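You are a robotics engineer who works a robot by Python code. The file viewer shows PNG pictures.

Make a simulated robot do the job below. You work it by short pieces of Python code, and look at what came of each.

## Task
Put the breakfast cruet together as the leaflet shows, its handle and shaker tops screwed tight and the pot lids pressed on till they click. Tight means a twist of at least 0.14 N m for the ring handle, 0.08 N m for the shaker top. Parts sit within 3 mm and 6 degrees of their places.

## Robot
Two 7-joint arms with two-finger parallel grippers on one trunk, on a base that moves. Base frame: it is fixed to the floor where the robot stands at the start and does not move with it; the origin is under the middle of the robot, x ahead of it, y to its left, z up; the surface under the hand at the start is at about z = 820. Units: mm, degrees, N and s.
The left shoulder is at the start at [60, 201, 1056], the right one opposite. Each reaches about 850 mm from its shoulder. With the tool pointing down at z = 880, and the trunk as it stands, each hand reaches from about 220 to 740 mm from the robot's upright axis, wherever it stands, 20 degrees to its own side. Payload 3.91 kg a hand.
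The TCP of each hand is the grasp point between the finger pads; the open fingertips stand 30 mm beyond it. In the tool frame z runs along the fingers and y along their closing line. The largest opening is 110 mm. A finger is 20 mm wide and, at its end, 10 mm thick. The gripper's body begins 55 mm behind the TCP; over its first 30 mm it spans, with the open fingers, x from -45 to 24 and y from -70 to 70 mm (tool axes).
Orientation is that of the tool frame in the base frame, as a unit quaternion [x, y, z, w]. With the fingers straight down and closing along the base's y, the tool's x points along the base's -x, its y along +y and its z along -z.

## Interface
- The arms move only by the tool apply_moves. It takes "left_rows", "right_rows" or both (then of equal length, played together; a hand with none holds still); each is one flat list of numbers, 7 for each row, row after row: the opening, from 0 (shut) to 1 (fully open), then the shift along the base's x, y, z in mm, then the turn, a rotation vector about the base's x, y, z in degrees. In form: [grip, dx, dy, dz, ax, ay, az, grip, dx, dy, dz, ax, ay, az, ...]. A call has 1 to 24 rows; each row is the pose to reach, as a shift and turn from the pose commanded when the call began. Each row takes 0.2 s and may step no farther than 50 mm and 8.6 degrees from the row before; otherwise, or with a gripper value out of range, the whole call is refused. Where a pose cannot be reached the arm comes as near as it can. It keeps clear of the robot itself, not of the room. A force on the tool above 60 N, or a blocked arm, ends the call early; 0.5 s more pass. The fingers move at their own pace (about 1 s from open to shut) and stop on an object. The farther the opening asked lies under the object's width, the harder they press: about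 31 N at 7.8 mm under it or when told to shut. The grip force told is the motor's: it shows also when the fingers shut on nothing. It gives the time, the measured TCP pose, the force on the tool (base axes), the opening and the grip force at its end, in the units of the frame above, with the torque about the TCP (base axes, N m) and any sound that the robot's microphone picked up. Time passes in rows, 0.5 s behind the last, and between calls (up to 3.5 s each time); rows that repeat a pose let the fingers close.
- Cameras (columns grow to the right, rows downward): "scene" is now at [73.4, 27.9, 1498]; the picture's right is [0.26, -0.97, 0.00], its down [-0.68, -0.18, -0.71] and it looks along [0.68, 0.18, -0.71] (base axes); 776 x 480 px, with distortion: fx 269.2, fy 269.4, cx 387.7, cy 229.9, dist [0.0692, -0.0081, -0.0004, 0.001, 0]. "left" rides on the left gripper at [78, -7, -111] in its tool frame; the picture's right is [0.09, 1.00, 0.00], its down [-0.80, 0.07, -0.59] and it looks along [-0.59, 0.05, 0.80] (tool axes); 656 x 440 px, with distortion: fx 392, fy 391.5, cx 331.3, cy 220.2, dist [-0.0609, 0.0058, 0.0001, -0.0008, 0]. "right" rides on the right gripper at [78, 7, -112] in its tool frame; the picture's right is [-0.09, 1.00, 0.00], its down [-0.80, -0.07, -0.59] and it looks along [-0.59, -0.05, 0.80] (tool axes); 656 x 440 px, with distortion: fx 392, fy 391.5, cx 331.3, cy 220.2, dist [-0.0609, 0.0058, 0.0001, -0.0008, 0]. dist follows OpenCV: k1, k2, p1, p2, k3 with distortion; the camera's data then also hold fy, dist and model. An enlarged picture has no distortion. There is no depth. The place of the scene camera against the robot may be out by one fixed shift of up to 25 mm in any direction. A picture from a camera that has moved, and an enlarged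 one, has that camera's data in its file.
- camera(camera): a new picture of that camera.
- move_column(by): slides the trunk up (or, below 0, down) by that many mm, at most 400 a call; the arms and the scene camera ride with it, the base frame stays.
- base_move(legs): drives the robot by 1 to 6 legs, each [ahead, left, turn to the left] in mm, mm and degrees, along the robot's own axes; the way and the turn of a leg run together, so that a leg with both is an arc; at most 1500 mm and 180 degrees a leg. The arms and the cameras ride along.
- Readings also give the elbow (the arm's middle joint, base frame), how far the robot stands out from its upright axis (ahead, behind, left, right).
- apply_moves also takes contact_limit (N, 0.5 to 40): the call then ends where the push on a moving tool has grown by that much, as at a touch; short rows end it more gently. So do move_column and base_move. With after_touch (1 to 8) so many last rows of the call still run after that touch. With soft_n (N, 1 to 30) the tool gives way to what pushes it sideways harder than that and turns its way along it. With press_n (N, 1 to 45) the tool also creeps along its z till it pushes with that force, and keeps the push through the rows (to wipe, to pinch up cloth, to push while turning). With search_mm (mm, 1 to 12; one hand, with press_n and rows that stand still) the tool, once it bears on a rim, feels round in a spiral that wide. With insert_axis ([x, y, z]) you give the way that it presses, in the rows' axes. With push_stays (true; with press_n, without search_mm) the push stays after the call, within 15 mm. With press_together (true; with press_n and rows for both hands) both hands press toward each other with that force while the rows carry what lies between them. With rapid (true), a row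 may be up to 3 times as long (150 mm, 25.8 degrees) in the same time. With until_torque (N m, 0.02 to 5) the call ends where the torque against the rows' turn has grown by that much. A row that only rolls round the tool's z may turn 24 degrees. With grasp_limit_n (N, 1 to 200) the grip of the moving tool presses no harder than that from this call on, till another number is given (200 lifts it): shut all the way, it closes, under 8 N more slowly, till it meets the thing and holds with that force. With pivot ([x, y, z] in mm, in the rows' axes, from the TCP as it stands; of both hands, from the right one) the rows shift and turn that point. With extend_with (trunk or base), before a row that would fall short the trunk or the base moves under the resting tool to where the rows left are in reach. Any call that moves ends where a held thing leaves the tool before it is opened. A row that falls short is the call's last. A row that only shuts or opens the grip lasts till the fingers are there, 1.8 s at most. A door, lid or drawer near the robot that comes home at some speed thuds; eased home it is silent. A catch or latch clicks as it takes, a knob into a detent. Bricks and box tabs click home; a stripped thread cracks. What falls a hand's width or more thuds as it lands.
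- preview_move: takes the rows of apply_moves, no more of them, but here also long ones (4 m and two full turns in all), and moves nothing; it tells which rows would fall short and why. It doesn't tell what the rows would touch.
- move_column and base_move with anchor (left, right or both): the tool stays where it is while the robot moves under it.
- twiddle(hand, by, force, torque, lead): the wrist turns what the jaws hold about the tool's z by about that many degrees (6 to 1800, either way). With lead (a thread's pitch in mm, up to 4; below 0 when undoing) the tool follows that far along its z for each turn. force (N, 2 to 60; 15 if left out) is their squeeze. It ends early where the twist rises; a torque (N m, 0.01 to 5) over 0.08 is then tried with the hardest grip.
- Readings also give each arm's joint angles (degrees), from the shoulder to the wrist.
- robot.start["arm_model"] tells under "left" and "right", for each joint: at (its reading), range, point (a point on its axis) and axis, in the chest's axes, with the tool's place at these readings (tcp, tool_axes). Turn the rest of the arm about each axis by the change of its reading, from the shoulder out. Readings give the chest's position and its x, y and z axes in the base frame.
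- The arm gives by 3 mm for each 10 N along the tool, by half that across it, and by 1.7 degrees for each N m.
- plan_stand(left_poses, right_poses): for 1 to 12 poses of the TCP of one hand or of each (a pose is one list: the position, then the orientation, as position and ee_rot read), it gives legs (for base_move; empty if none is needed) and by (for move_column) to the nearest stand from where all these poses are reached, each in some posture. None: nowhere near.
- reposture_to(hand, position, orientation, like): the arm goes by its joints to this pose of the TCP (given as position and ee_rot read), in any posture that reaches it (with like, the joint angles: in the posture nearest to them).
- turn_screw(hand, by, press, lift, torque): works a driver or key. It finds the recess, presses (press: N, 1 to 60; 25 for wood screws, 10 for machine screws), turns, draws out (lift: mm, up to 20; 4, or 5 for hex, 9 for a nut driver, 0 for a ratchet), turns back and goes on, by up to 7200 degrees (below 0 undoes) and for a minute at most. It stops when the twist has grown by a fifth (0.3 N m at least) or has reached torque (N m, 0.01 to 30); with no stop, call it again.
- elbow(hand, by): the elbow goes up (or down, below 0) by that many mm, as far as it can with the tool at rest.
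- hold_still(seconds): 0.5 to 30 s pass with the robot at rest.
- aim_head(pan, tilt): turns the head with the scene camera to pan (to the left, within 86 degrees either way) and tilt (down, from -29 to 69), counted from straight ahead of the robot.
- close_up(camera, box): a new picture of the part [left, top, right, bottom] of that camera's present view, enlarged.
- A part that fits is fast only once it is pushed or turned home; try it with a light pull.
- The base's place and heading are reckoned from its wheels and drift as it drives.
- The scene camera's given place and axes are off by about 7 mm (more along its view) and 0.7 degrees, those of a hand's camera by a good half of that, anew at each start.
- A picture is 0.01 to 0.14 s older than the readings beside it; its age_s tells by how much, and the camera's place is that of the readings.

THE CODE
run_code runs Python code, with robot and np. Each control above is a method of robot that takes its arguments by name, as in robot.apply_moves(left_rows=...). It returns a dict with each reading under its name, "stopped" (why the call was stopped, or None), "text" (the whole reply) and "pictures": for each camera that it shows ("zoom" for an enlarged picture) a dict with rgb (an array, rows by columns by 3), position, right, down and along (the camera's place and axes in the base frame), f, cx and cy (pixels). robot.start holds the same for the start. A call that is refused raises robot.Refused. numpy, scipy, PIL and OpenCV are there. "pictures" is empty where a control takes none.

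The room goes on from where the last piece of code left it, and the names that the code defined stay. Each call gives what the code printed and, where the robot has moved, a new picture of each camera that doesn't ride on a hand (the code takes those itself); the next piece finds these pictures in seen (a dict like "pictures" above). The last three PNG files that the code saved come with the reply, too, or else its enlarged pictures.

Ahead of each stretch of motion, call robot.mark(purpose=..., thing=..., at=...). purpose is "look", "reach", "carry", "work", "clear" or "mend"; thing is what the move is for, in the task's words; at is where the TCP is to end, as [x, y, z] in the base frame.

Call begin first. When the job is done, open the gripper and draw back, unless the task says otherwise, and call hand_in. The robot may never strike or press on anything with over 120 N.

Request:
begin()

```text
The code runs in /workdir/runs/start0.
time: 0.0
left_position: [366.7, 254.7, 1130.9]
left_ee_rot: [0.0, 1.0, 0.0, -0.001]
left_contact_force: [-0.6, 0.3, 0.8]
left_wrist_torque: [-0.04, -0.03, 0.0]
left_width: 109.9
left_finger_force: 0.0
left_joint angles: [-6.5, 0.3, 2.4, 100.2, -20.0, 83.2, 11.9]
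left_elbow: [63.0, 315.9, 1372.4]
right_position: [442.9, -62.4, 1139.5]
right_ee_rot: [0.001, 1.0, 0.0, 0.0]
right_contact_force: [0.1, -0.9, 0.1]
right_wrist_torque: [0.01, 0.02, -0.01]
right_width: 110.2
right_finger_force: 0.0
right_joint angles: [-12.5, 27.0, 27.5, 80.2, -27.6, 89.2, 42.6]
right_elbow: [210.2, -274.1, 1350.4]
trunk travel left (down, up): [-500.0, 90.0]
robot x, y, heading: [0.1, 0.4, -0.1]
stands out: [494.0, 287.0, 385.0, 352.0]
chest position: [1.0, -0.9, 1055.6]
chest axes: [[1.0, 0.0, -0.0015], [0.0, 1.0, -0.0004], [0.0015, 0.0004, 1.0]]
head pan, tilt: [15.1, 44.9]
at 0 s; pictures: scene
```

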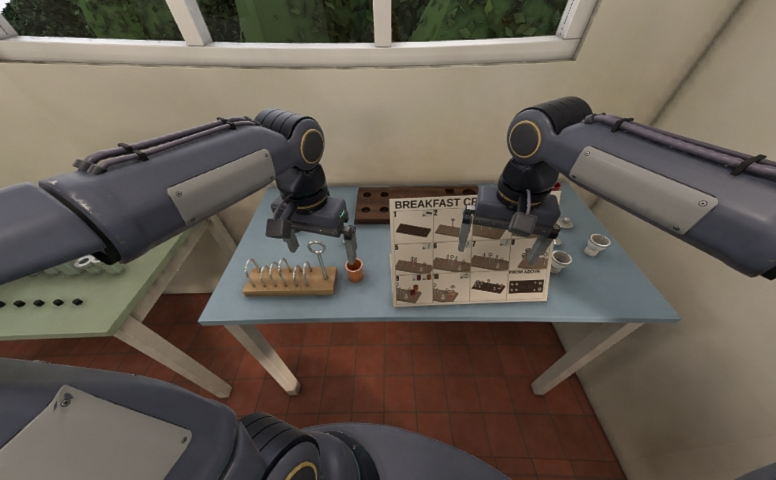

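```python
from PIL import Image
import json
def save(p, name):
    Image.fromarray(p['rgb']).save(name)
r=robot.close_up(camera='scene', box=[380,185,560,315]); print(r['text']); save(r['pictures']['zoom'],'z1.png')
r=robot.camera(camera='left'); save(r['pictures']['left'],'l.png'); PL0=r['pictures']['left']
r=robot.camera(camera='right'); save(r['pictures']['right'],'r.png'); PR0=r['pictures']['right']
print({k:v for k,v in PR0.items() if k!='rgb'})
print(robot.start.keys())
print(robot.start['arm_model'])
```

```text
3.72 times; it has an f, cx and cy of its own
{'position': array([ 362.8,  -56.3, 1252. ]), 'right': array([ 8.980e-02,  9.959e-01, -9.000e-04]), 'down': array([ 0.801 , -0.0717,  0.5943]), 'along': array([ 0.5919, -0.054 , -0.8042]), 'f': 392.0, 'cx': 331.3, 'cy': 220.2, 'fy': 391.5, 'dist': array([-0.0609,  0.0058,  0.0001, -0.0008,  0.    ]), 'model': 'radial', 'age_s': 0.108}
dict_keys(['stopped', 'text', 'time', 'left_position', 'left_ee_rot', 'left_contact_force', 'left_wrist_torque', 'left_width', 'left_finger_force', 'left_joint angles', 'left_elbow', 'right_position', 'right_ee_rot', 'right_contact_force', 'right_wrist_torque', 'right_width', 'right_finger_force', 'right_joint angles', 'right_elbow', 'trunk travel left (down, up)', 'robot x, y, heading', 'stands out', 'chest position', 'chest axes', 'head pan, tilt', 'pictures', 'arm_model'])
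{'left': {'at': [-6.47, 0.26, 2.38, 100.18, -19.97, 83.19, 11.87], 'range': [[-129.0, 129.0], [-84.0, 118.0], [-147.0, 147.0], [2.0, 152.0], [-164.0, 164.0], [-115.0, 115.0], [-172.0, 172.0]], 'point': [[58.7, 145.9, -150.8], [58.4, 201.0, 0.4], [58.8, 235.7, 95.7], [59.5, 316.6, 318.0], [156.5, 296.2, 306.3], [362.7, 252.9, 281.5], [362.9, 252.9, 211.5]], 'axis': [[-0.0014, 0.3425, 0.9395], [0.1132, 0.9335, -0.3402], [-0.0031, -0.3421, -0.9397], [0.1544, 0.9283, -0.3384], [-0.9719, 0.2042, 0.1169], [0.2057, 0.9786, 0.0008], [-0.0019, -0.0004, 1.0]], 'slides': [False, False, False, False, False, False, False], 'tcp': [363.1, 253.0, 76.5], 'tool_axes': [[-1.0, 0.0, -0.0019], [0.0, 1.0, 0.0004], [0.0019, 0.0004, -1.0]]}, 'right': {'at': [-12.5, 26.95, 27.55, 80.2, -27.61, 89.18, 42.57], 'range': [[-129.0, 129.0], [-84.0, 118.0], [-147.0, 147.0], [2.0, 152.0], [-164.0, 164.0], [-115.0, 115.0], [-172.0, 172.0]], 'point': [[58.7, -146.6, -150.9], [58.4, -201.8, 0.2], [103.2, -223.5, 88.6], [207.6, -274.1, 294.8], [281.2, -206.6, 293.6], [437.5, -63.3, 291.0], [437.7, -63.2, 221.0]], 'axis': [[0.0014, 0.3433, -0.9393], [-0.2169, 0.917, 0.3348], [0.4413, -0.2139, 0.8715], [-0.595, 0.6573, 0.4625], [0.737, 0.6757, -0.0121], [-0.6758, 0.7371, -0.0009], [0.0023, 0.0008, -1.0]], 'slides': [False, False, False, False, False, False, False], 'tcp': [438.0, -63.1, 86.0], 'tool_axes': [[-1.0, 0.0009, -0.0023], [0.0009, 1.0, 0.0008], [0.0023, 0.0008, -1.0]]}}
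at 0 s; pictures: z1.png, l.png, r.png
```

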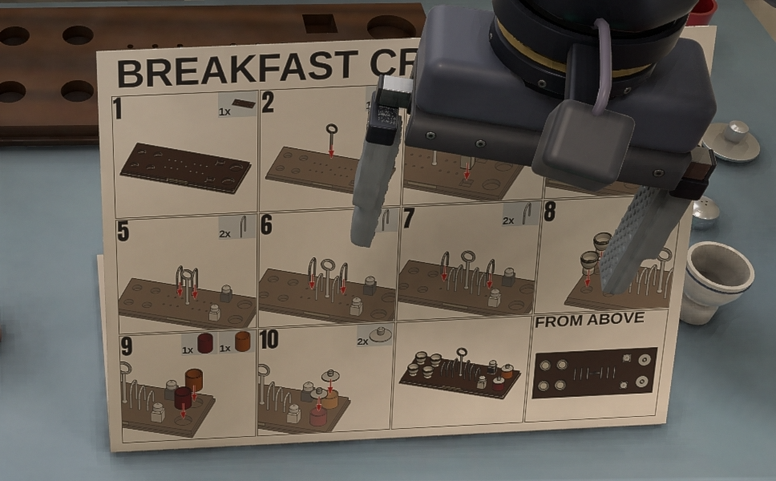

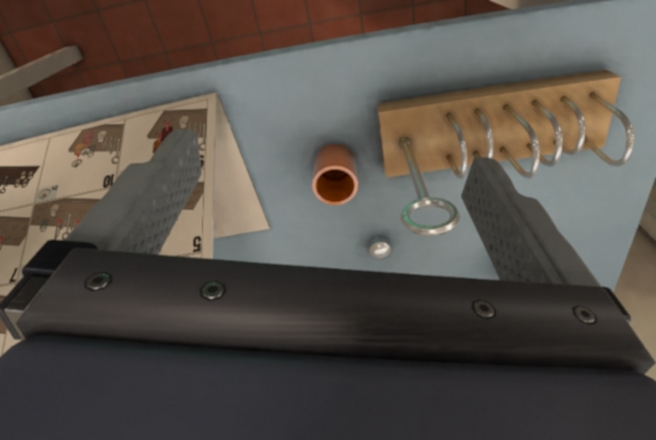

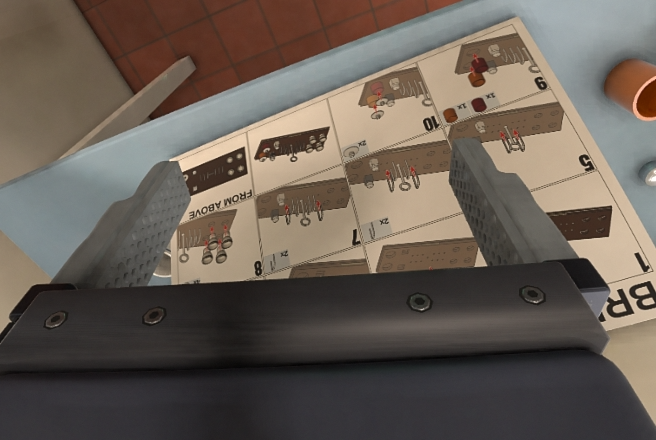

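```python
def cu(cam, box, name):
    r=robot.close_up(camera=cam, box=box); p=r['pictures']['zoom']; save(p,name); return p
a=cu('scene',[200,170,400,330],'z1.png')
b=cu('scene',[500,160,660,300],'z2.png')
c=cu('scene',[340,170,500,250],'z3.png')
S0=robot.start['pictures']['scene']; print({k:v for k,v in S0.items() if k!='rgb'})
print({k:v for k,v in a.items() if k!='rgb'})
```

```text
{'position': array([  73.4,   27.9, 1498. ]), 'right': array([ 0.2598, -0.9657,  0.    ]), 'down': array([-0.6831, -0.1838, -0.7069]), 'along': array([ 0.6826,  0.1837, -0.7073]), 'f': 269.2, 'cx': 387.7, 'cy': 229.9, 'fy': 269.4, 'dist': array([ 0.0692, -0.0081, -0.0004,  0.001 ,  0.    ]), 'model': 'radial', 'age_s': 0.122}
{'position': array([  73.4,   27.9, 1498. ]), 'right': array([ 0.2598, -0.9657,  0.    ]), 'down': array([-0.6831, -0.1838, -0.7069]), 'along': array([ 0.6826,  0.1837, -0.7073]), 'f': 815.4, 'cx': 645.6, 'cy': 180.6, 'age_s': 0.122}
at 0 s; pictures: z1.png, z2.png, z3.png
```

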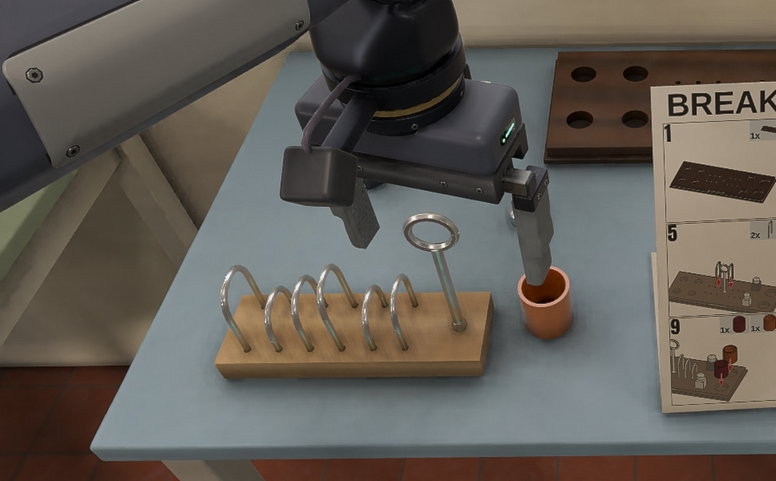

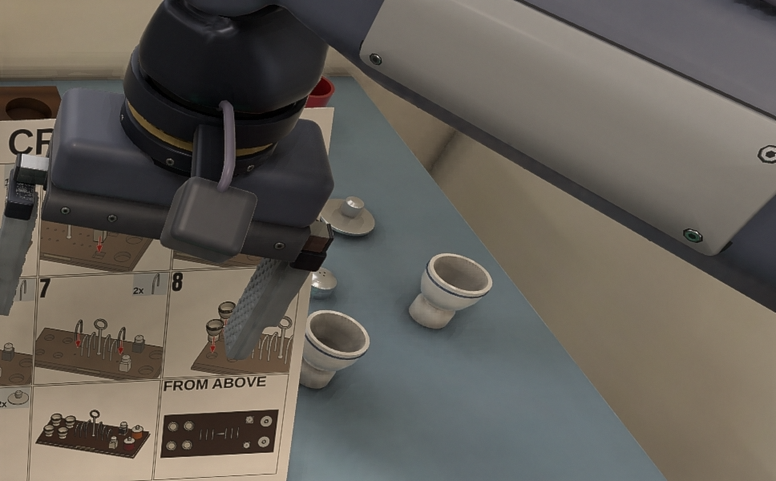

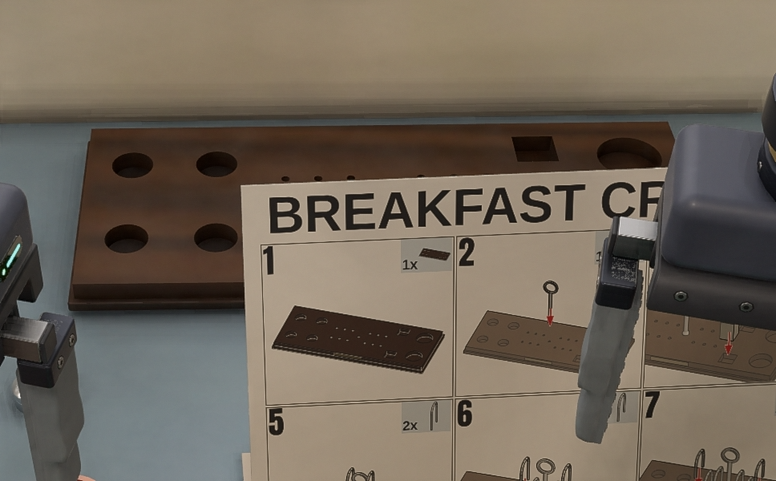

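```python
a=cu('scene',[388,230,478,310],'z1.png')
b=cu('scene',[465,230,555,310],'z2.png')
r=robot.close_up(camera='right', box=[150,20,640,300]); im=Image.fromarray(r['pictures']['zoom']['rgb']).rotate(180); im.save('z3.png')
```

```text
at 0 s; pictures: z1.png, z2.png, z3.png
```

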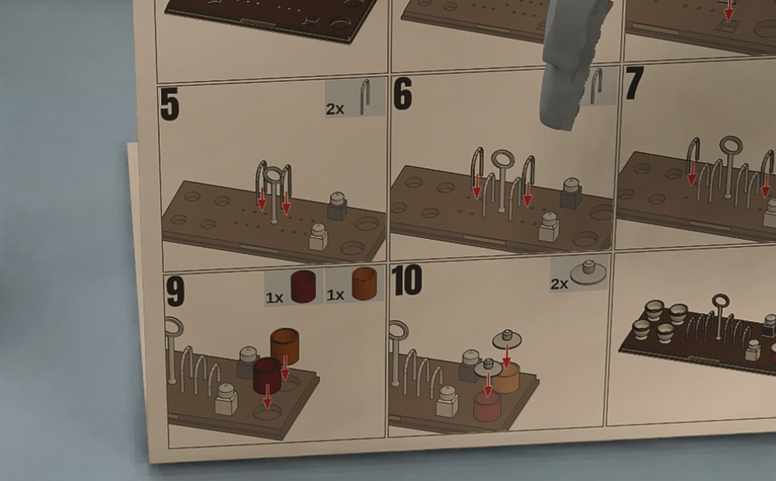

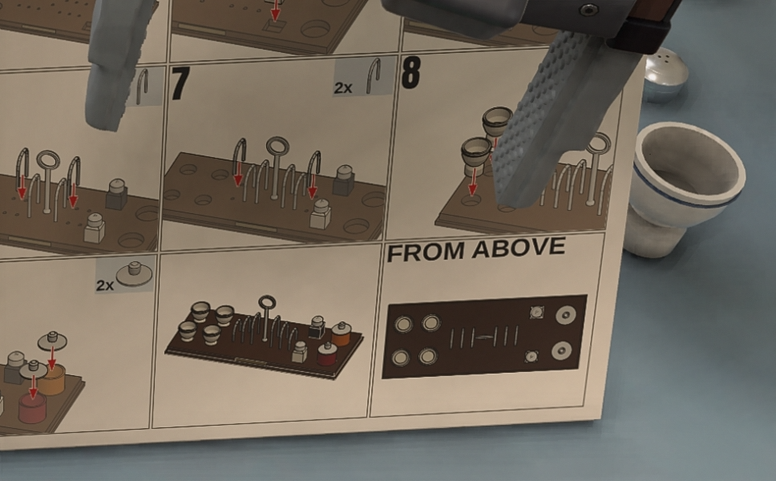

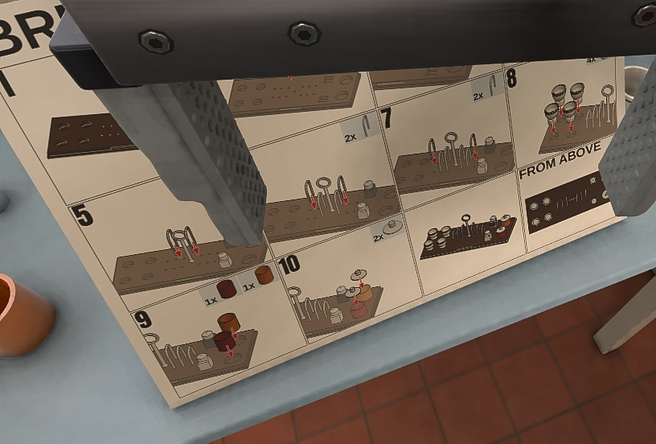

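```python
import cv2
from scipy.spatial.transform import Rotation as Rot
np.set_printoptions(precision=1, suppress=True, linewidth=150)
def ray(p,u,v):
    fx=p['f']; fy=p.get('fy',fx)
    if 'dist' in p:
        K=np.array([[fx,0,p['cx']],[0,fy,p['cy']],[0,0,1.]])
        x,y=cv2.undistortPointsIter(np.array([[[u,v]]],float),K,np.array(p['dist'],float),None,None,(cv2.TERM_CRITERIA_COUNT|cv2.TERM_CRITERIA_EPS,100,1e-9))[0,0]
    else:
        x=(u-p['cx'])/fx; y=(v-p['cy'])/fy
    d=x*np.array(p['right'])+y*np.array(p['down'])+np.array(p['along'])
    return np.array(p['position'],float), d/np.linalg.norm(d)
def onz(p,u,v,z):
    o,d=ray(p,u,v); return o+d*(z-o[2])/d[2]
def proj(p,P):
    P=np.atleast_2d(np.array(P,float))-p['position']
    c=np.stack([P@p['right'],P@p['down'],P@p['along']],1)
    K=np.array([[p['f'],0,p['cx']],[0,p.get('fy',p['f']),p['cy']],[0,0,1.]])
    return cv2.projectPoints(c,np.zeros(3),np.zeros(3),K,np.array(p.get('dist',np.zeros(5)),float))[0][:,0]
def tri(obs):
    A=np.zeros((3,3)); b=np.zeros(3); rs=[ray(*o) for o in obs]
    for o,d in rs:
        M=np.eye(3)-np.outer(d,d); A+=M; b+=M@o
    X=np.linalg.solve(A,b)
    return X,[round(float(np.linalg.norm(np.cross(X-o,d))),1) for o,d in rs]
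for n,uv in dict(tabFL=(199,320),tabFR=(679,318),tabBL=(271,186),tabBR=(565,183),leafBL=(394,307),leafBR=(548,301),boardFL=(355,223),boardBL=(358,189),rackFL=(245,296),rackFR=(333,294),pot=(355,280),cup1=(559,272),cup2=(595,253),lid=(566,224)).items():
    print(n,onz(S0,*uv,820))
print(tri([(S0,394,306),(PL0,216,94),(PR0,519,17)]))
print(tri([(S0,354.5,264),(PL0,336,184)]))
print(tri([(S0,316,246),(PL0,431,216)]))
# leaflet marks
print('9',tri([(S0,398.5,279),(PR0,541,79)]))
print('5',tri([(S0,397.5,248),(PR0,587,164),(PL0,199,243)]))
print('1',tri([(S0,395,214),(PR0,643,264)]))
print('8',tri([(S0,512,241),(PR0,258,268)]))
```

```text
tabFL [280.3 592.2 820. ]
tabFR [ 613.6 -595.3  820. ]
tabBL [851.3 743.4 820. ]
tabBR [1185. -436.  820.]
leafBL [442.2 109.2 820. ]
leafBR [ 574.8 -294.6  820. ]
boardFL [731.1 328.6 820. ]
boardBL [929.  386.9 820. ]
rackFL [369.6 523.6 820. ]
rackFR [436.6 287.9 820. ]
pot [497.5 243.5 820. ]
cup1 [ 688.6 -339.6  820. ]
cup2 [ 798.2 -457.1  820. ]
lid [ 919.7 -397.   820. ]
(array([444.9, 123.9, 811.9]), [13.8, 8.4, 6.4])
(array([562.1, 274.7, 797.1]), [6.7, 6.7])
(array([545.2, 384.5, 875.4]), [3.7, 3.7])
9 (array([470.4, 107.9, 921.1]), [4.5, 4.5])
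5 (array([533.4, 137.4, 962. ]), [12.6, 7.9, 6.6])
1 (array([ 555.2,  138.8, 1062.2]), [2.6, 2.6])
8 (array([ 588.7, -143.7, 1006.9]), [3.6, 3.6])
at 0 s; pictures: none, as the robot has not moved
```

```python
import time
q=(Rot.from_euler('z',15.6,degrees=True)*Rot.from_quat([0,1,0,0])).as_quat()
print(q)
r=robot.plan_stand(left_poses=[[890,90,900]+list(q)])
print(r['text'])
r=robot.plan_stand(left_poses=[[930,250,880]+list(q)],right_poses=[[1020,-100,880]+list(q)])
print(r['text'])
print(robot.start['text'])
print([m for m in dir(robot) if not m.startswith('_')])
```

```text
[-0.1  1.   0.   0. ]
legs: [[375.0, -75.0, 0.0]]
by: -200.0
legs: [[450.0, -75.0, 0.0], [0.0, 0.0, 15.0]]
by: -200.0
time: 0.0
left_position: [366.7, 254.7, 1130.9]
left_ee_rot: [0.0, 1.0, 0.0, -0.001]
left_contact_force: [-0.6, 0.3, 0.8]
left_wrist_torque: [-0.04, -0.03, 0.0]
left_width: 109.9
left_finger_force: 0.0
left_joint angles: [-6.5, 0.3, 2.4, 100.2, -20.0, 83.2, 11.9]
left_elbow: [63.0, 315.9, 1372.4]
right_position: [442.9, -62.4, 1139.5]
right_ee_rot: [0.001, 1.0, 0.0, 0.0]
right_contact_force: [0.1, -0.9, 0.1]
right_wrist_torque: [0.01, 0.02, -0.01]
right_width: 110.2
right_finger_force: 0.0
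right_joint angles: [-12.5, 27.0, 27.5, 80.2, -27.6, 89.2, 42.6]
right_elbow: [210.2, -274.1, 1350.4]
trunk travel left (down, up): [-500.0, 90.0]
robot x, y, heading: [0.1, 0.4, -0.1]
stands out: [494.0, 287.0, 385.0, 352.0]
chest position: [1.0, -0.9, 1055.6]
chest axes: [[1.0, 0.0, -0.0015], [0.0, 1.0, -0.0004], [0.0015, 0.0004, 1.0]]
head pan, tilt: [15.1, 44.9]
['Refused', 'start']
at 0 s; pictures: scene
```

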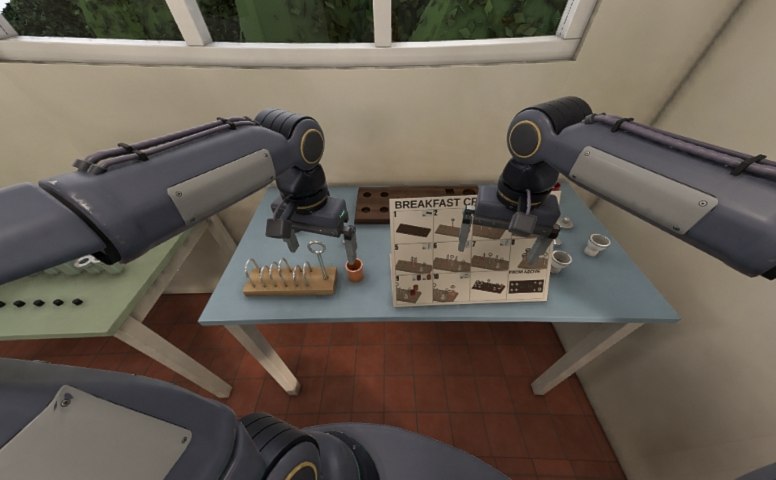

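```python
LAST=dict(robot.start)
DOWN=Rot.from_quat([0,1,0,0])
def Rz(a): return Rot.from_euler('z',a,degrees=True)
def pose(h):
    return np.array(LAST[h+'_position'],float), Rot.from_quat(LAST[h+'_ee_rot'])
CMD={h:pose(h) for h in ('left','right')}
GR={'left':1.0,'right':1.0}
def upd(r):
    for k,v in r.items():
        if k not in('pictures',): LAST[k]=v
    return r
def brief(r,hands=('left','right')):
    s='t=%s stopped=%s'%(r.get('time'),r.get('stopped'))
    for h in hands:
        if h+'_position' in r:
            R=Rot.from_quat(r[h+'_ee_rot']); e=(R*DOWN.inv()).as_euler('zyx',degrees=True)
            s+='\n %s p=%s ypr=%s F=%s T=%s w=%s ff=%s j=%s el=%s'%(h,np.array(r[h+'_position']),e,np.array(r[h+'_contact_force']),list(r[h+'_wrist_torque']),r[h+'_width'],r[h+'_finger_force'],np.array(r[h+'_joint angles']),np.array(r[h+'_elbow']))
    print(s)
def dense(p0,R0,g0,wps,blend=40):
    # wps: list of (pos, Rot, grip); returns dense samples along a corner-rounded path
    P=[np.array(p0,float)]+[np.array(w[0],float) for w in wps]; Rs=[R0]+[w[1] for w in wps]; G=[g0]+[w[2] for w in wps]
    n=len(wps); ts=np.linspace(0,n,n*200+1)
    def at(t):
        i=min(int(t),n-1); f=t-i
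        return P[i]+(P[i+1]-P[i])*f
    pts=np.array([at(t) for t in ts])
    for i in range(1,n):
        l0=np.linalg.norm(P[i]-P[i-1]); l1=np.linalg.norm(P[i+1]-P[i])
        if l0<1e-6 or l1<1e-6: continue
        b0=min(blend,0.45*l0)/l0; b1=min(blend,0.45*l1)/l1
        A=at(i-b0);B=P[i];C=at(i+b1)
        for k,t in enumerate(ts):
            if i-b0<t<i+b1:
                s=0.5*(t-i+b0)/b0 if t<i else 0.5+0.5*(t-i)/b1
                pts[k]=(1-s)**2*A+2*s*(1-s)*B+s*s*C
    rv=[];gs=[]
    for t in ts:
        i=min(int(t),n-1); f=t-i
        rv.append((Rot.from_rotvec((Rs[i+1]*Rs[i].inv()).as_rotvec()*f)*Rs[i]).as_quat()); gs.append(G[i]+(G[i+1]-G[i])*f)
    return pts,Rot.from_quat(np.array(rv)),np.array(gs)
def cost(d,v,w):
    pts,Rr,gs=d
    dp=np.linalg.norm(np.diff(pts,axis=0),axis=1)/v
    da=np.degrees((Rr[1:]*Rr[:-1].inv()).magnitude())/w
    return np.concatenate([[0],np.cumsum(np.maximum(np.maximum(dp,da),1e-7))])
def profile(n):
    w=np.ones(n)
    if n>=3: w[0]=0.6; w[-1]=0.45
    if n>=6: w[0]=0.45; w[1]=0.85; w[-1]=0.3; w[-2]=0.7
    return w
def plan(left=None,right=None,v=46,w=8.2,blend=40,nmin=1):
    D={h:dense(*CMD[h],GR[h],wp,blend) for h,wp in (('left',left),('right',right)) if wp}
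    C={h:cost(D[h],v,w) for h in D}
    L=max(c[-1] for c in C.values()); n=max(1,nmin)
    while profile(n).sum()<L: n+=1
    s=np.cumsum(profile(n)); s/=s[-1]
    out={}
    for h in D:
        pts,Rr,gs=D[h]; idx=np.interp(s*C[h][-1],C[h],np.arange(len(pts)))
        o=[]
        for x in idx:
            i=min(int(x),len(pts)-2); f=x-i
            o.append((pts[i]*(1-f)+pts[i+1]*f, Rot.from_rotvec((Rr[i+1]*Rr[i].inv()).as_rotvec()*f)*Rr[i], gs[i]*(1-f)+gs[i+1]*f))
        out[h]=o
    return out
def torows(h,seq):
    p0,R0=CMD[h]; rows=[]
    for p,R,g in seq:
        rows+= [float(np.clip(g,0,1))]+[float(x) for x in (np.array(p)-p0)]+[float(x) for x in np.degrees((R*R0.inv()).as_rotvec())]
    return rows
def play(seqs,quiet=False,**kw):
    n=len(next(iter(seqs.values())))
    k=int(np.ceil(n/24)); size=int(np.ceil(n/k))
    for a in range(0,n,size):
        args={h+'_rows':torows(h,s[a:a+size]) for h,s in seqs.items()}
        r=upd(robot.apply_moves(**args,**kw))
        for h,s in seqs.items():
            e=s[a:a+size][-1]; GR[h]=float(e[2])
            if r['stopped'] or any(x in kw for x in('press_n','soft_n')): CMD[h]=pose(h)
            else: CMD[h]=(np.array(e[0],float),e[1])
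        if r['stopped']: break
    if not quiet: brief(r,seqs.keys())
    return r
def prev(seqs):
    n=len(next(iter(seqs.values()))); idx=np.unique(np.linspace(0,n-1,min(n,24)).round().astype(int))
    r=robot.preview_move(**{h+'_rows':torows(h,[s[i] for i in idx]) for h,s in seqs.items()}); print(r['text']); return r
def pic(c):
    return robot.camera(camera=c)['pictures'][c]
R15=Rz(15.6)*DOWN
sq=plan(left=[([400,480,1220],R15,1)],right=[([520,-390,1230],R15,1)])
prev(sq)
robot.mark(purpose='look',thing='leaflet and cruet parts',at=[520,-390,1230])
r=play(sq); print(r['text'])
PL1=pic('left');PR1=pic('right');S1=pic('scene'); save(PL1,'l.png'); save(PR1,'r.png')
a=cu('scene',[385,190,565,310],'z1.png')
```

```text
every row is in reach
t=3.2 stopped=None
 left p=[ 396.9  477.9 1221. ] ypr=[15.5  0.   0.1] F=[-0.3  0.5  0.1] T=[0.01, -0.01, -0.01] w=109.9 ff=0.0 j=[ 12.1  12.  -13.   57.2 -15.8 101.9 -13.7] el=[ 127.4  330.1 1358.4]
 right p=[ 516.3 -389.2 1229. ] ypr=[15.5  0.1 -0.1] F=[-0.6 -0.6  0. ] T=[0.03, 0.01, -0.01] w=110.2 ff=0.1 j=[ 12.8  31.6  19.   34.1 -32.8 113.3 -25.9] el=[ 232.3 -336.  1312.3]
time: 3.2
left_position: [396.9, 477.9, 1221.0]
left_ee_rot: [-0.135, 0.991, 0.001, 0.0]
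left_contact_force: [-0.3, 0.5, 0.1]
left_wrist_torque: [0.01, -0.01, -0.01]
left_width: 109.9
left_finger_force: 0.0
left_joint angles: [12.1, 12.0, -13.0, 57.2, -15.8, 101.9, -13.7]
left_elbow: [127.4, 330.1, 1358.4]
right_position: [516.3, -389.2, 1229.0]
right_ee_rot: [-0.135, 0.991, -0.001, -0.001]
right_contact_force: [-0.6, -0.6, 0.0]
right_wrist_torque: [0.03, 0.01, -0.01]
right_width: 110.2
right_finger_force: 0.1
right_joint angles: [12.8, 31.6, 19.0, 34.1, -32.8, 113.3, -25.9]
right_elbow: [232.3, -336.0, 1312.3]
left joints allow a turn about the tool's z of: [160.0, -190.0]
right joints allow a turn about the tool's z of: [200.0, -150.0]
trunk travel left (down, up): [-500.0, 90.0]
robot x, y, heading: [0.1, 0.4, -0.1]
stands out: [565.0, 287.0, 549.0, 458.0]
chest position: [1.3, -1.2, 1055.6]
chest axes: [[1.0, 0.0, -0.0018], [0.0, 1.0, -0.0001], [0.0018, 0.0001, 1.0]]
head pan, tilt: [15.1, 44.9]
at 3 s; pictures: scene, l.png, r.png, z1.png
```

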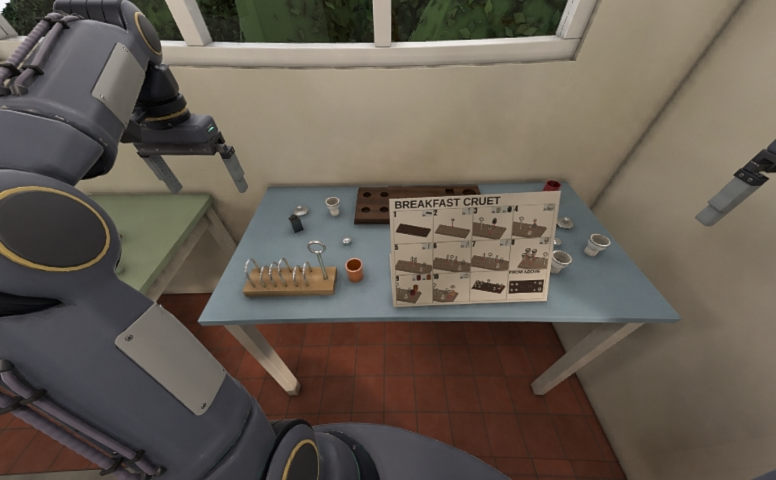

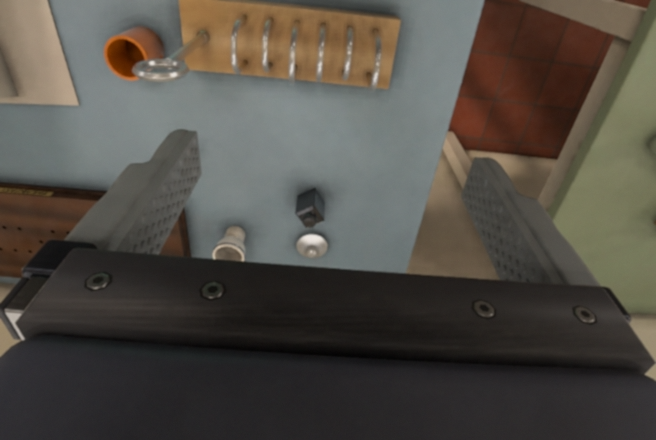

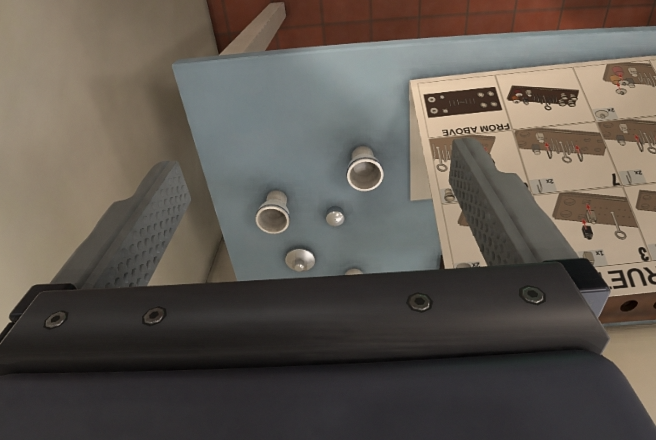

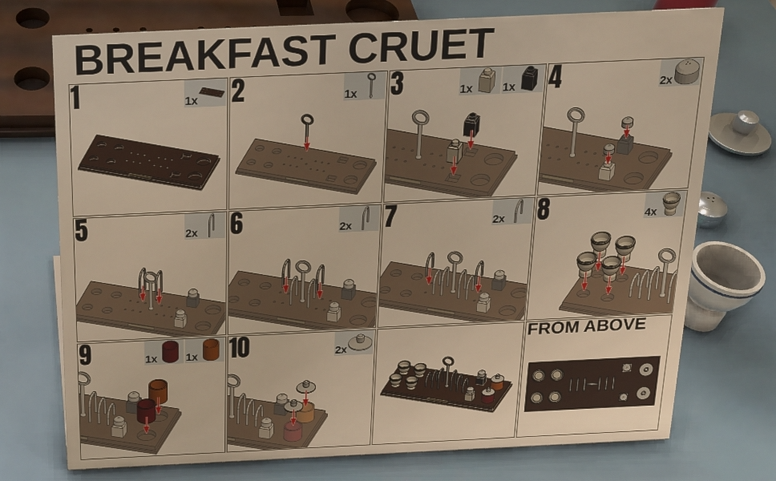

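```python
a=cu('scene',[468,200,558,245],'z1.png')
b=cu('scene',[392,238,512,280],'z2.png')
c=cu('scene',[468,265,552,303],'z3.png')
```

```text
at 3 s; pictures: z1.png, z2.png, z3.png
```

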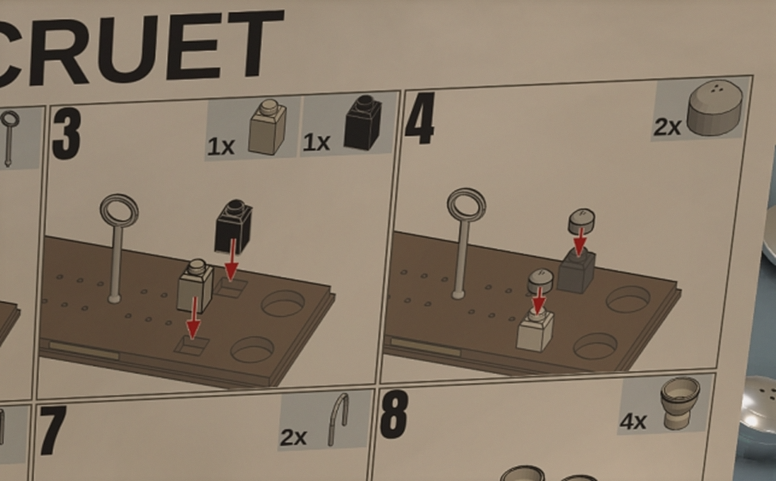

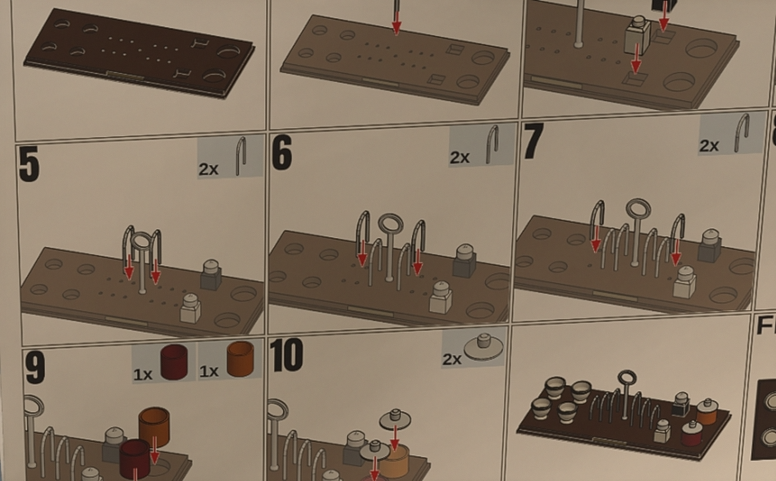

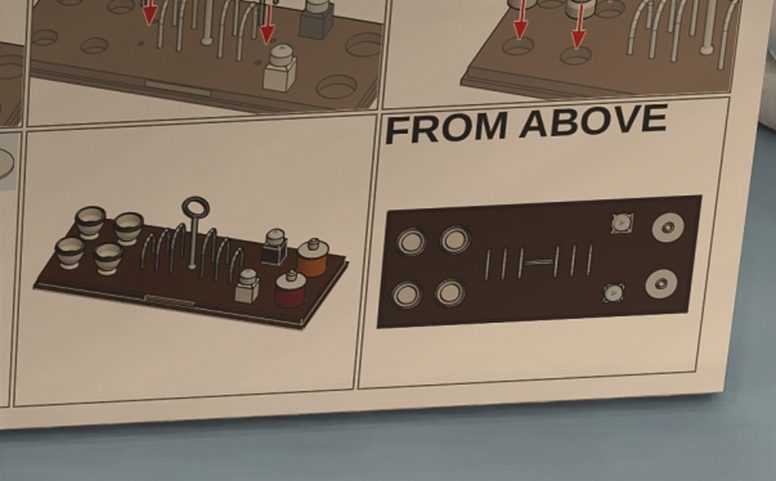

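```python
a=cu('scene',[240,232,370,302],'z1.png'); SZ_rack=a
b=cu('scene',[275,185,395,255],'z2.png'); SZ_left=b
r=robot.close_up(camera='right', box=[410,55,590,145]); im=Image.fromarray(r['pictures']['zoom']['rgb']).rotate(180); im.save('z3.png')
```

```text
at 3 s; pictures: z1.png, z2.png, z3.png
```

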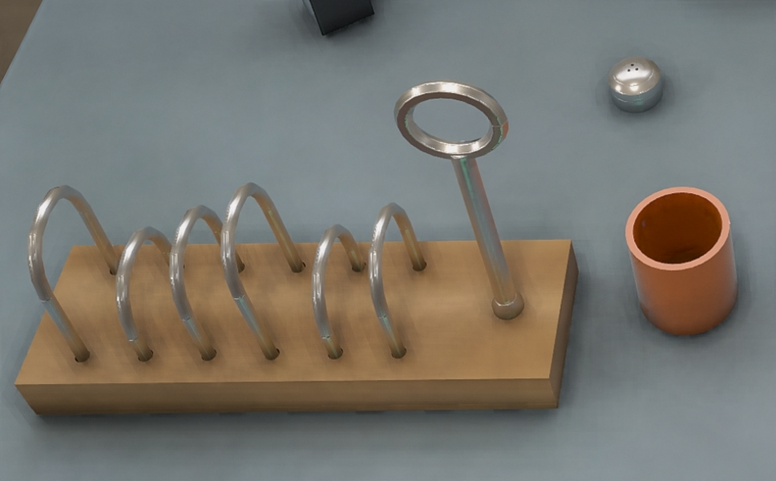

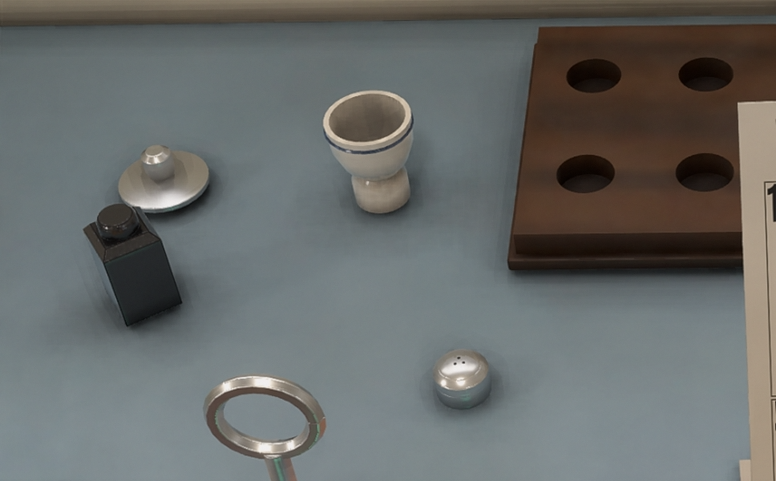

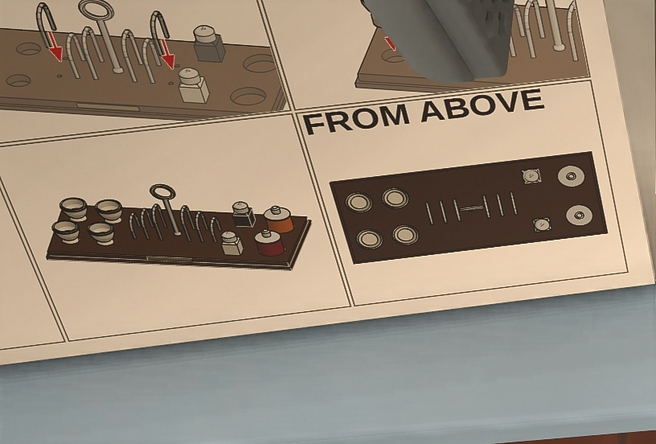

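```python
LZ1=cu('left',[95,0,415,130],'z1.png')
RZ1=cu('right',[235,120,435,285],'z2.png')
SZ5=cu('scene',[392,240,476,280],'z3.png')
```

```text
at 3 s; pictures: z1.png, z2.png, z3.png
```

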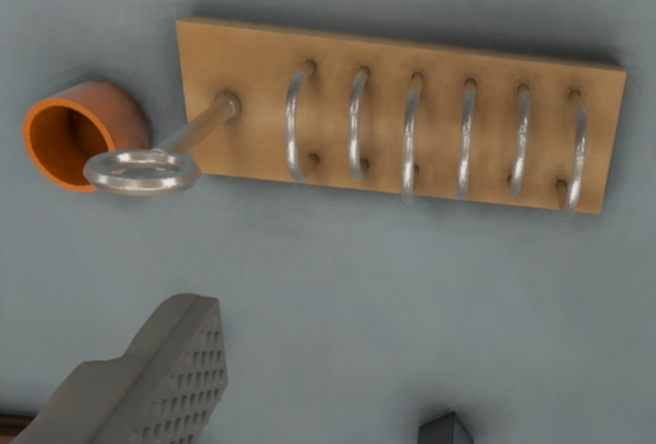

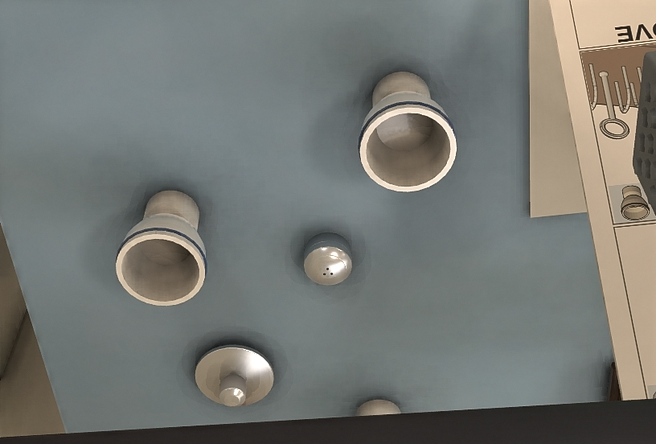

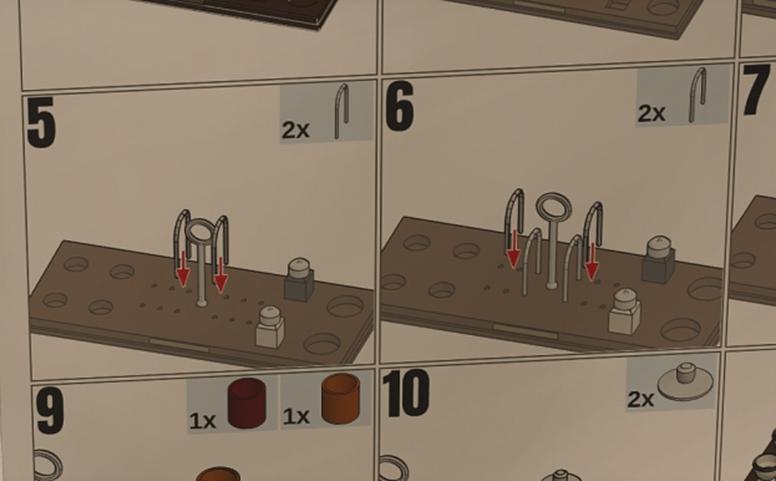

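```python
from scipy.optimize import least_squares
SZ_leaf=robot.close_up(camera='scene', box=[385,190,565,310])['pictures']['zoom']
def tag(p,cam,stand=0):
    p['cam']=cam; p['stand']=stand; return p
for p in (S0,S1,SZ_rack,SZ_left,SZ_leaf): tag(p,'scene')
for p in (PL0,PL1,LZ1): tag(p,'left')
for p in (PR0,PR1,RZ1): tag(p,'right')
OBS=[]
def ob(p,sig=None,**kw):
    for n,uv in kw.items(): OBS.append((p,n,uv,sig))
ob(SZ_rack,rFL=(16,384),rFR=(550,379),rBR=(571,239),rBL=(74,246),collar=(507,305),ring=(452,119),potO=(678,229),
   hf1=(82,357),hf2=(145,356),hf3=(208,355),hf4=(271,354),hf5=(334,353),hf6=(398,352),hb1=(114,270),hb4=(298,267),hb5=(358,267),hb6=(419,266),topL=(633,68))
ob(LZ1,rFR=(176,21),rFL=(627,71),rBL=(601,214),collar=(228,106),ring=(143,172),potO=(72,145),hf6=(311,68),hf5=(363,73),hf4=(417,79),hf3=(470,84),hf2=(523,90),hf1=(576,96),hb6=(314,159),hb5=(364,164),hb4=(416,170),hb1=(562,185))
ob(PL0,rFR=(379,106),rFL=(620,76),rBR=(386,176),ring=(431,216),potO=(336,184),topL=(379,250),collar=(404,143),lfBL=(216,94),lfRL=(269,229))
ob(PL1,lfRL=(78,105),pepper=(311,221),lidL=(312,253),cupL=(229,255))
ob(SZ_left,pepper=(116,216),lidL=(155,154),cupL=(368,117),topL=(459,360),ring=(265,416),bBL=(539,28),bFL=(516,234))
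ob(SZ_leaf,lfBL=(68,468),lfBR=(669,437),lfTL=(53,36),lfTR=(724,9),cupR1=(728,268),lidR=(745,117),lfRL=(54,256),n9=(86,355),n5=(81,229),n1=(75,98),n3=(397,84),n7=(389,214),n8=(543,208))
ob(PR0,lfBL=(519,17),n9=(541,79),n5=(587,164),n1=(643,264),n8=(258,268),n7=(385,235))
ob(PR1,lfBR=(411,80),tFR=(173,66),n3=(643,256),n7=(600,185),lfRR=(410,200))
ob(RZ1,cupR1=(408,149),cupR2=(161,269),lidR=(233,396),topR=(327,271))
ob(S1,tFR=(679,318),cupR2=(599,239),tFL=(199,320),tBL=(271,186),tBR=(565,182))
CORR={c:np.zeros(6) for c in('scene','left','right')}
STAND={0:np.zeros(3)}
SPIV={0:np.zeros(3)}
def fix(p,corr=None,stand=None):
    c=(CORR if corr is None else corr)[p['cam']]
    M=np.stack([p['right'],p['down'],p['along']],1).astype(float)
    U,_,Vt=np.linalg.svd(M); M=U@Vt
    pos=np.array(p['position'],float)+M@c[:3]; M=M@Rot.from_rotvec(np.radians(c[3:])).as_matrix()
    if stand is not None:
        s=stand[p['stand']]; Z=Rz(s[2]).as_matrix(); pv=SPIV[p['stand']]
        pos=Z@(pos-pv)+pv+[s[0],s[1],0]; M=Z@M
    q=dict(p); q.update(position=pos,right=M[:,0],down=M[:,1],along=M[:,2]); return q
def bundle(OBS,planes={},extra=None,verbose=True):
    names=sorted({o[1] for o in OBS}); cams=list(CORR); st=[s for s in STAND if s!=0]
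    groups=sorted(set(planes.values()))
    X0=[]
    for n in names:
        oo=[(fix(o[0],None,STAND),*o[2]) for o in OBS if o[1]==n]
        X0.append(tri(oo)[0] if len(oo)>1 and n not in planes else onz(*oo[0],825))
    x0=np.concatenate([CORR[c] for c in cams]+[STAND[s] for s in st]+[[825.]*len(groups)]+X0)
    def unpack(x):
        corr={c:x[6*i:6*i+6] for i,c in enumerate(cams)}; k=18
        stand={0:np.zeros(3)}; stand.update({s:x[k+3*i:k+3*i+3] for i,s in enumerate(st)}); k+=3*len(st)
        g=dict(zip(groups,x[k:k+len(groups)])); k+=len(groups)
        return corr,stand,g,dict(zip(names,x[k:].reshape(-1,3)))
    byp={}
    for o in OBS: byp.setdefault(id(o[0]),[]).append(o)
    def res(x,det=False):
        corr,stand,g,X=unpack(x); out=[];D=[]
        for oo in byp.values():
            q=fix(oo[0][0],corr,stand); uv=proj(q,[X[o[1]] for o in oo])
            for o,e in zip(oo,uv):
                s=o[3] or max(0.9,q['f']/600)
                out+=list((e-o[2])/s); D.append((q['cam'],round(q['f']),o[1],(e-o[2])))
        for c in cams:
            out+=list(corr[c][:3]/(14 if c=='scene' else 3))+list(corr[c][3:]/(0.6 if c=='scene' else 0.35))
        for s in st: out+=list(stand[s]/[15,15,1.5])
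        for n in names:
            if n in planes: out.append((X[n][2]-g[planes[n]])/0.3)
            else: out.append((X[n][2]-900)/2000)
        if extra: out+=list(extra(X,g))
        return D if det else np.array(out)
    s=least_squares(res,x0,loss='soft_l1',f_scale=1.5,x_scale='jac',max_nfev=60)
    corr,stand,g,X=unpack(s.x)
    if verbose:
        print('cost',s.cost,{k:np.round(v,2).tolist() for k,v in corr.items()},stand,g)
        for d in res(s.x,True):
            if np.abs(d[3]).max()>2.5*max(1,d[1]/600): print('  resid',d)
    return corr,stand,g,X
planes={n:'table' for n in 'tFR tFL tBL tBR lfRL lfRR'.split()}
planes.update({n:'rack' for n in 'rFL rFR rBR rBL hf1 hf2 hf3 hf4 hf5 hf6 hb1 hb4 hb5 hb6'.split()})
planes.update({n:'board' for n in ['bBL','bFL']})
planes.update({n:'cup' for n in ['cupL','cupR1','cupR2']}); planes.update({n:'lid' for n in ['lidL','lidR']}); planes.update({n:'top' for n in ['topL','topR']})
def extra(X,g): return [(g['board']-g['table']-22)/3,(X['lfTL'][2]-X['lfTR'][2])/1,(np.cross(X['n1']-X['lfBL'],X['lfBR']-X['lfBL'])@(X['lfTL']-X['lfBL']))/1e5,(np.cross(X['n1']-X['lfBL'],X['lfBR']-X['lfBL'])@(X['lfTR']-X['lfBL']))/1e5]
corr,stand,g,X=bundle(OBS,planes,extra)
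e=X['tFL']-X['tFR']; TA=np.degrees(np.arctan2(-e[0],e[1])); print('table angle',TA)
for n,v in X.items(): print(n,v,'  T:',Rz(-TA).apply(v))
```

```text
cost 68.04726391326271 {'scene': [-12.62, -13.81, 0.37, -0.66, -0.37, 0.63], 'left': [-2.96, 1.42, -0.49, -0.21, -0.01, -0.24], 'right': [3.8, -1.29, 1.07, 0.06, 0.2, 0.03]} {0: array([0., 0., 0.])} {'board': np.float64(844.5401184858333), 'cup': np.float64(878.5852986969705), 'lid': np.float64(845.3337401538743), 'rack': np.float64(844.5496819128316), 'table': np.float64(822.5401184858333), 'top': np.float64(848.3530187518049)}
  resid ('left', 392, 'rFR', array([-0.2,  4.7]))
  resid ('scene', 1085, 'n7', array([-39.8,   1.5]))
  resid ('right', 392, 'n7', array([-6.9,  0.2]))
table angle 15.213067000417732
bBL [908.  392.9 844.5]   T: [979.3 140.8 844.5]
bFL [727.6 343.5 844.5]   T: [792.3 140.5 844.5]
collar [469.  340.9 846.6]   T: [542.  205.8 846.6]
cupL [763.3 441.1 878.6]   T: [852.3 225.3 878.6]
cupR1 [ 687.7 -303.8  878.6]   T: [ 583.9 -473.6  878.6]
cupR2 [ 786.1 -418.4  878.6]   T: [ 648.8 -610.   878.6]
hb1 [441.6 540.1 844.5]   T: [567.9 405.3 844.5]
hb4 [465.2 453.2 844.5]   T: [567.8 315.2 844.5]
hb5 [472.8 423.1 844.6]   T: [567.2 284.2 844.6]
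hb6 [480.7 394.1 844.6]   T: [567.2 254.1 844.6]
hf1 [393.3 527.  844.5]   T: [517.8 405.3 844.5]
hf2 [401.1 497.4 844.5]   T: [517.6 374.7 844.5]
hf3 [408.9 468.1 844.6]   T: [517.4 344.4 844.6]
hf4 [417.1 439.1 844.6]   T: [517.7 314.2 844.6]
hf5 [425.  409.6 844.6]   T: [517.6 283.8 844.6]
hf6 [432.9 381.3 844.6]   T: [517.8 254.3 844.6]
lfBL [440.7 131.  823.3]   T: [459.7  10.8 823.3]
lfBR [ 566.8 -268.   826.7]   T: [ 476.6 -407.4  826.7]
lfRL [621.3 188.2 822.6]   T: [648.9  18.5 822.6]
lfRR [ 748.9 -211.5  822.5]   T: [ 667.2 -400.6  822.5]
lfTL [ 587.4  178.2 1080.5]   T: [ 613.6   17.8 1080.5]
lfTR [ 713.2 -224.3 1080.9]   T: [ 629.3 -403.6 1080.9]
lidL [740.3 569.  845.3]   T: [863.7 354.8 845.3]
lidR [ 903.6 -364.5  845.3]   T: [ 776.3 -588.8  845.3]
n1 [ 572.3  160.1 1047. ]   T: [ 594.2    4.3 1047. ]
n3 [ 632.4  -34.1 1049.7]   T: [ 601.3 -198.8 1049.7]
n5 [529.9 145.3 970.6]   T: [549.4   1.1 970.6]
n7 [615.1 -26.2 938.4]   T: [ 586.7 -186.7  938.4]
n8 [ 590.2 -135.  1002.7]   T: [ 534.1 -285.1 1002.7]
n9 [481.5 128.7 897.9]   T: [498.4  -2.1 897.9]
pepper [656.2 539.5 877.1]   T: [774.8 348.4 877.1]
potO [512.4 268.3 873.9]   T: [564.8 124.4 873.9]
rBL [449.4 569.8 844.5]   T: [583.2 431.9 844.5]
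rBR [514.1 327.8 844.6]   T: [582.1 181.5 844.6]
rFL [371.9 548.5 844.6]   T: [502.8 431.7 844.6]
rFR [436.1 306.8 844.5]   T: [501.3 181.6 844.5]
ring [468. 341. 985.]   T: [541.1 206.2 985. ]
tBL [852.9 763.7 822.5]   T: [1023.4  513.1  822.5]
tBR [1166.4 -411.1  822.5]   T: [1017.6 -702.8  822.5]
tFL [281.8 619.7 822.5]   T: [434.5 524.  822.5]
tFR [ 605.9 -572.1  822.5]   T: [ 434.5 -711.   822.5]
topL [626.8 337.7 848.4]   T: [693.5 161.4 848.4]
topR [ 792.2 -324.6  848.4]   T: [ 679.2 -521.1  848.4]
at 3 s; pictures: 030_zoom.png
```

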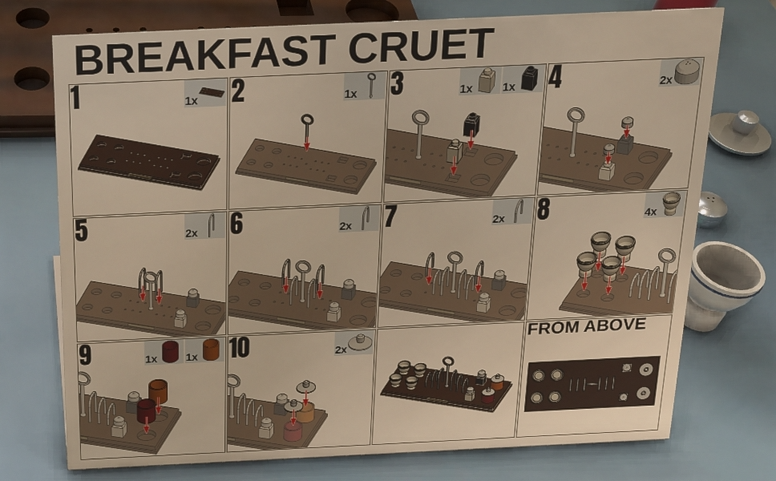

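```python
CORR.update(corr); X1=X
def T(p): return Rz(-TA).apply(np.array(p,float))
def W(p): return Rz(TA).apply(np.array(p,float))
q=fix(S1)
for n,uv in dict(wall1=(624,478),wall2=(590,402),legR=(537,392),legL=(294,392),legL2=(224,396)).items(): print(n,T(onz(q,*uv,0)))
for n,uv in dict(bBR=(479,185.5)).items(): print(n,T(onz(q,*uv,844)))
print('red',T(onz(q,552,183,874)))
for z in (200,300,1100,1150): print(z,[onz(q,*uv,z) for uv in [(340,423),(400,427),(460,447),(508,478)]])
AM=robot.start['arm_model']
def fk(h,j):
    m=AM[h]; R=np.eye(3); t=np.zeros(3); pts=[]
    for a,p,ax,jj in zip(m['at'],m['point'],m['axis'],j):
        p=np.array(p); ax=np.array(ax)/np.linalg.norm(ax); pts.append(R@p+t)
        Ri=Rot.from_rotvec(ax*np.radians(jj-a)).as_matrix()
        t=R@(p-Ri@p)+t; R=R@Ri
    return R@np.array(m['tcp'])+t, R@np.array(m['tool_axes']).T, np.array(pts)
for h in ('left','right'):
    p,R,pts=fk(h,LAST[h+'_joint angles']); C=np.array(LAST['chest axes']).T; c=np.array(LAST['chest position'])
    print(C@p+c,LAST[h+'_position'],C@pts[3]+c,LAST[h+'_elbow'])
```

```text
wall1 [ 184.4 -886.9   -0. ]
wall2 [ 431.3 -897.9    0. ]
legR [ 465.2 -676.3    0. ]
legL [468.1 492.5   0. ]
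legL2 [463.1 821.6   0. ]
bBR [ 979.1 -344.7  844. ]
red [ 943.7 -599.9  874. ]
200 [array([240.4, 296.1, 200. ]), array([287.8,  65.5, 200. ]), array([ 290.2, -161.2,  200. ]), array([ 254.1, -323.6,  200. ])]
300 [array([228.2, 276.7, 300. ]), array([271.9,  63.7, 300. ]), array([ 274.2, -145.6,  300. ]), array([ 240.8, -295.6,  300. ])]
1100 [array([ 130.2,  121.4, 1100. ]), array([ 145. ,   49.5, 1100. ]), array([ 145.7,  -21.1, 1100. ]), array([ 134.5,  -71.7, 1100. ])]
1150 [array([ 124.1,  111.7, 1150. ]), array([ 137. ,   48.6, 1150. ]), array([ 137.7,  -13.3, 1150. ]), array([ 127.8,  -57.7, 1150. ])]
[ 395.4  475.9 1221.4] [396.9, 477.9, 1221.0] [ 128.6  326.9 1361.4] [127.4, 330.1, 1358.4]
[ 514.5 -389.7 1230.8] [516.3, -389.2, 1229.0] [ 232.6 -338.7 1312.6] [232.3, -336.0, 1312.3]
at 3 s; pictures: none, as the robot has not moved
```

```python
robot.mark(purpose='look',thing='table edge and cruet base',at=list(LAST['left_position']))
r=upd(robot.aim_head(pan=0,tilt=62)); S2=tag(pic('scene'),'scene'); print({k:v for k,v in S2.items() if k!='rgb'})
```

```text
{'position': array([  52.6,    0.1, 1470.3]), 'right': array([-0., -1.,  0.]), 'down': array([-0.9,  0. , -0.5]), 'along': array([ 0.5, -0. , -0.9]), 'f': 269.2, 'cx': 387.7, 'cy': 229.9, 'fy': 269.4, 'dist': array([ 0.1, -0. , -0. ,  0. ,  0. ]), 'model': 'radial', 'age_s': 0.125, 'cam': 'scene', 'stand': 0}
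at 4 s; pictures: scene
```

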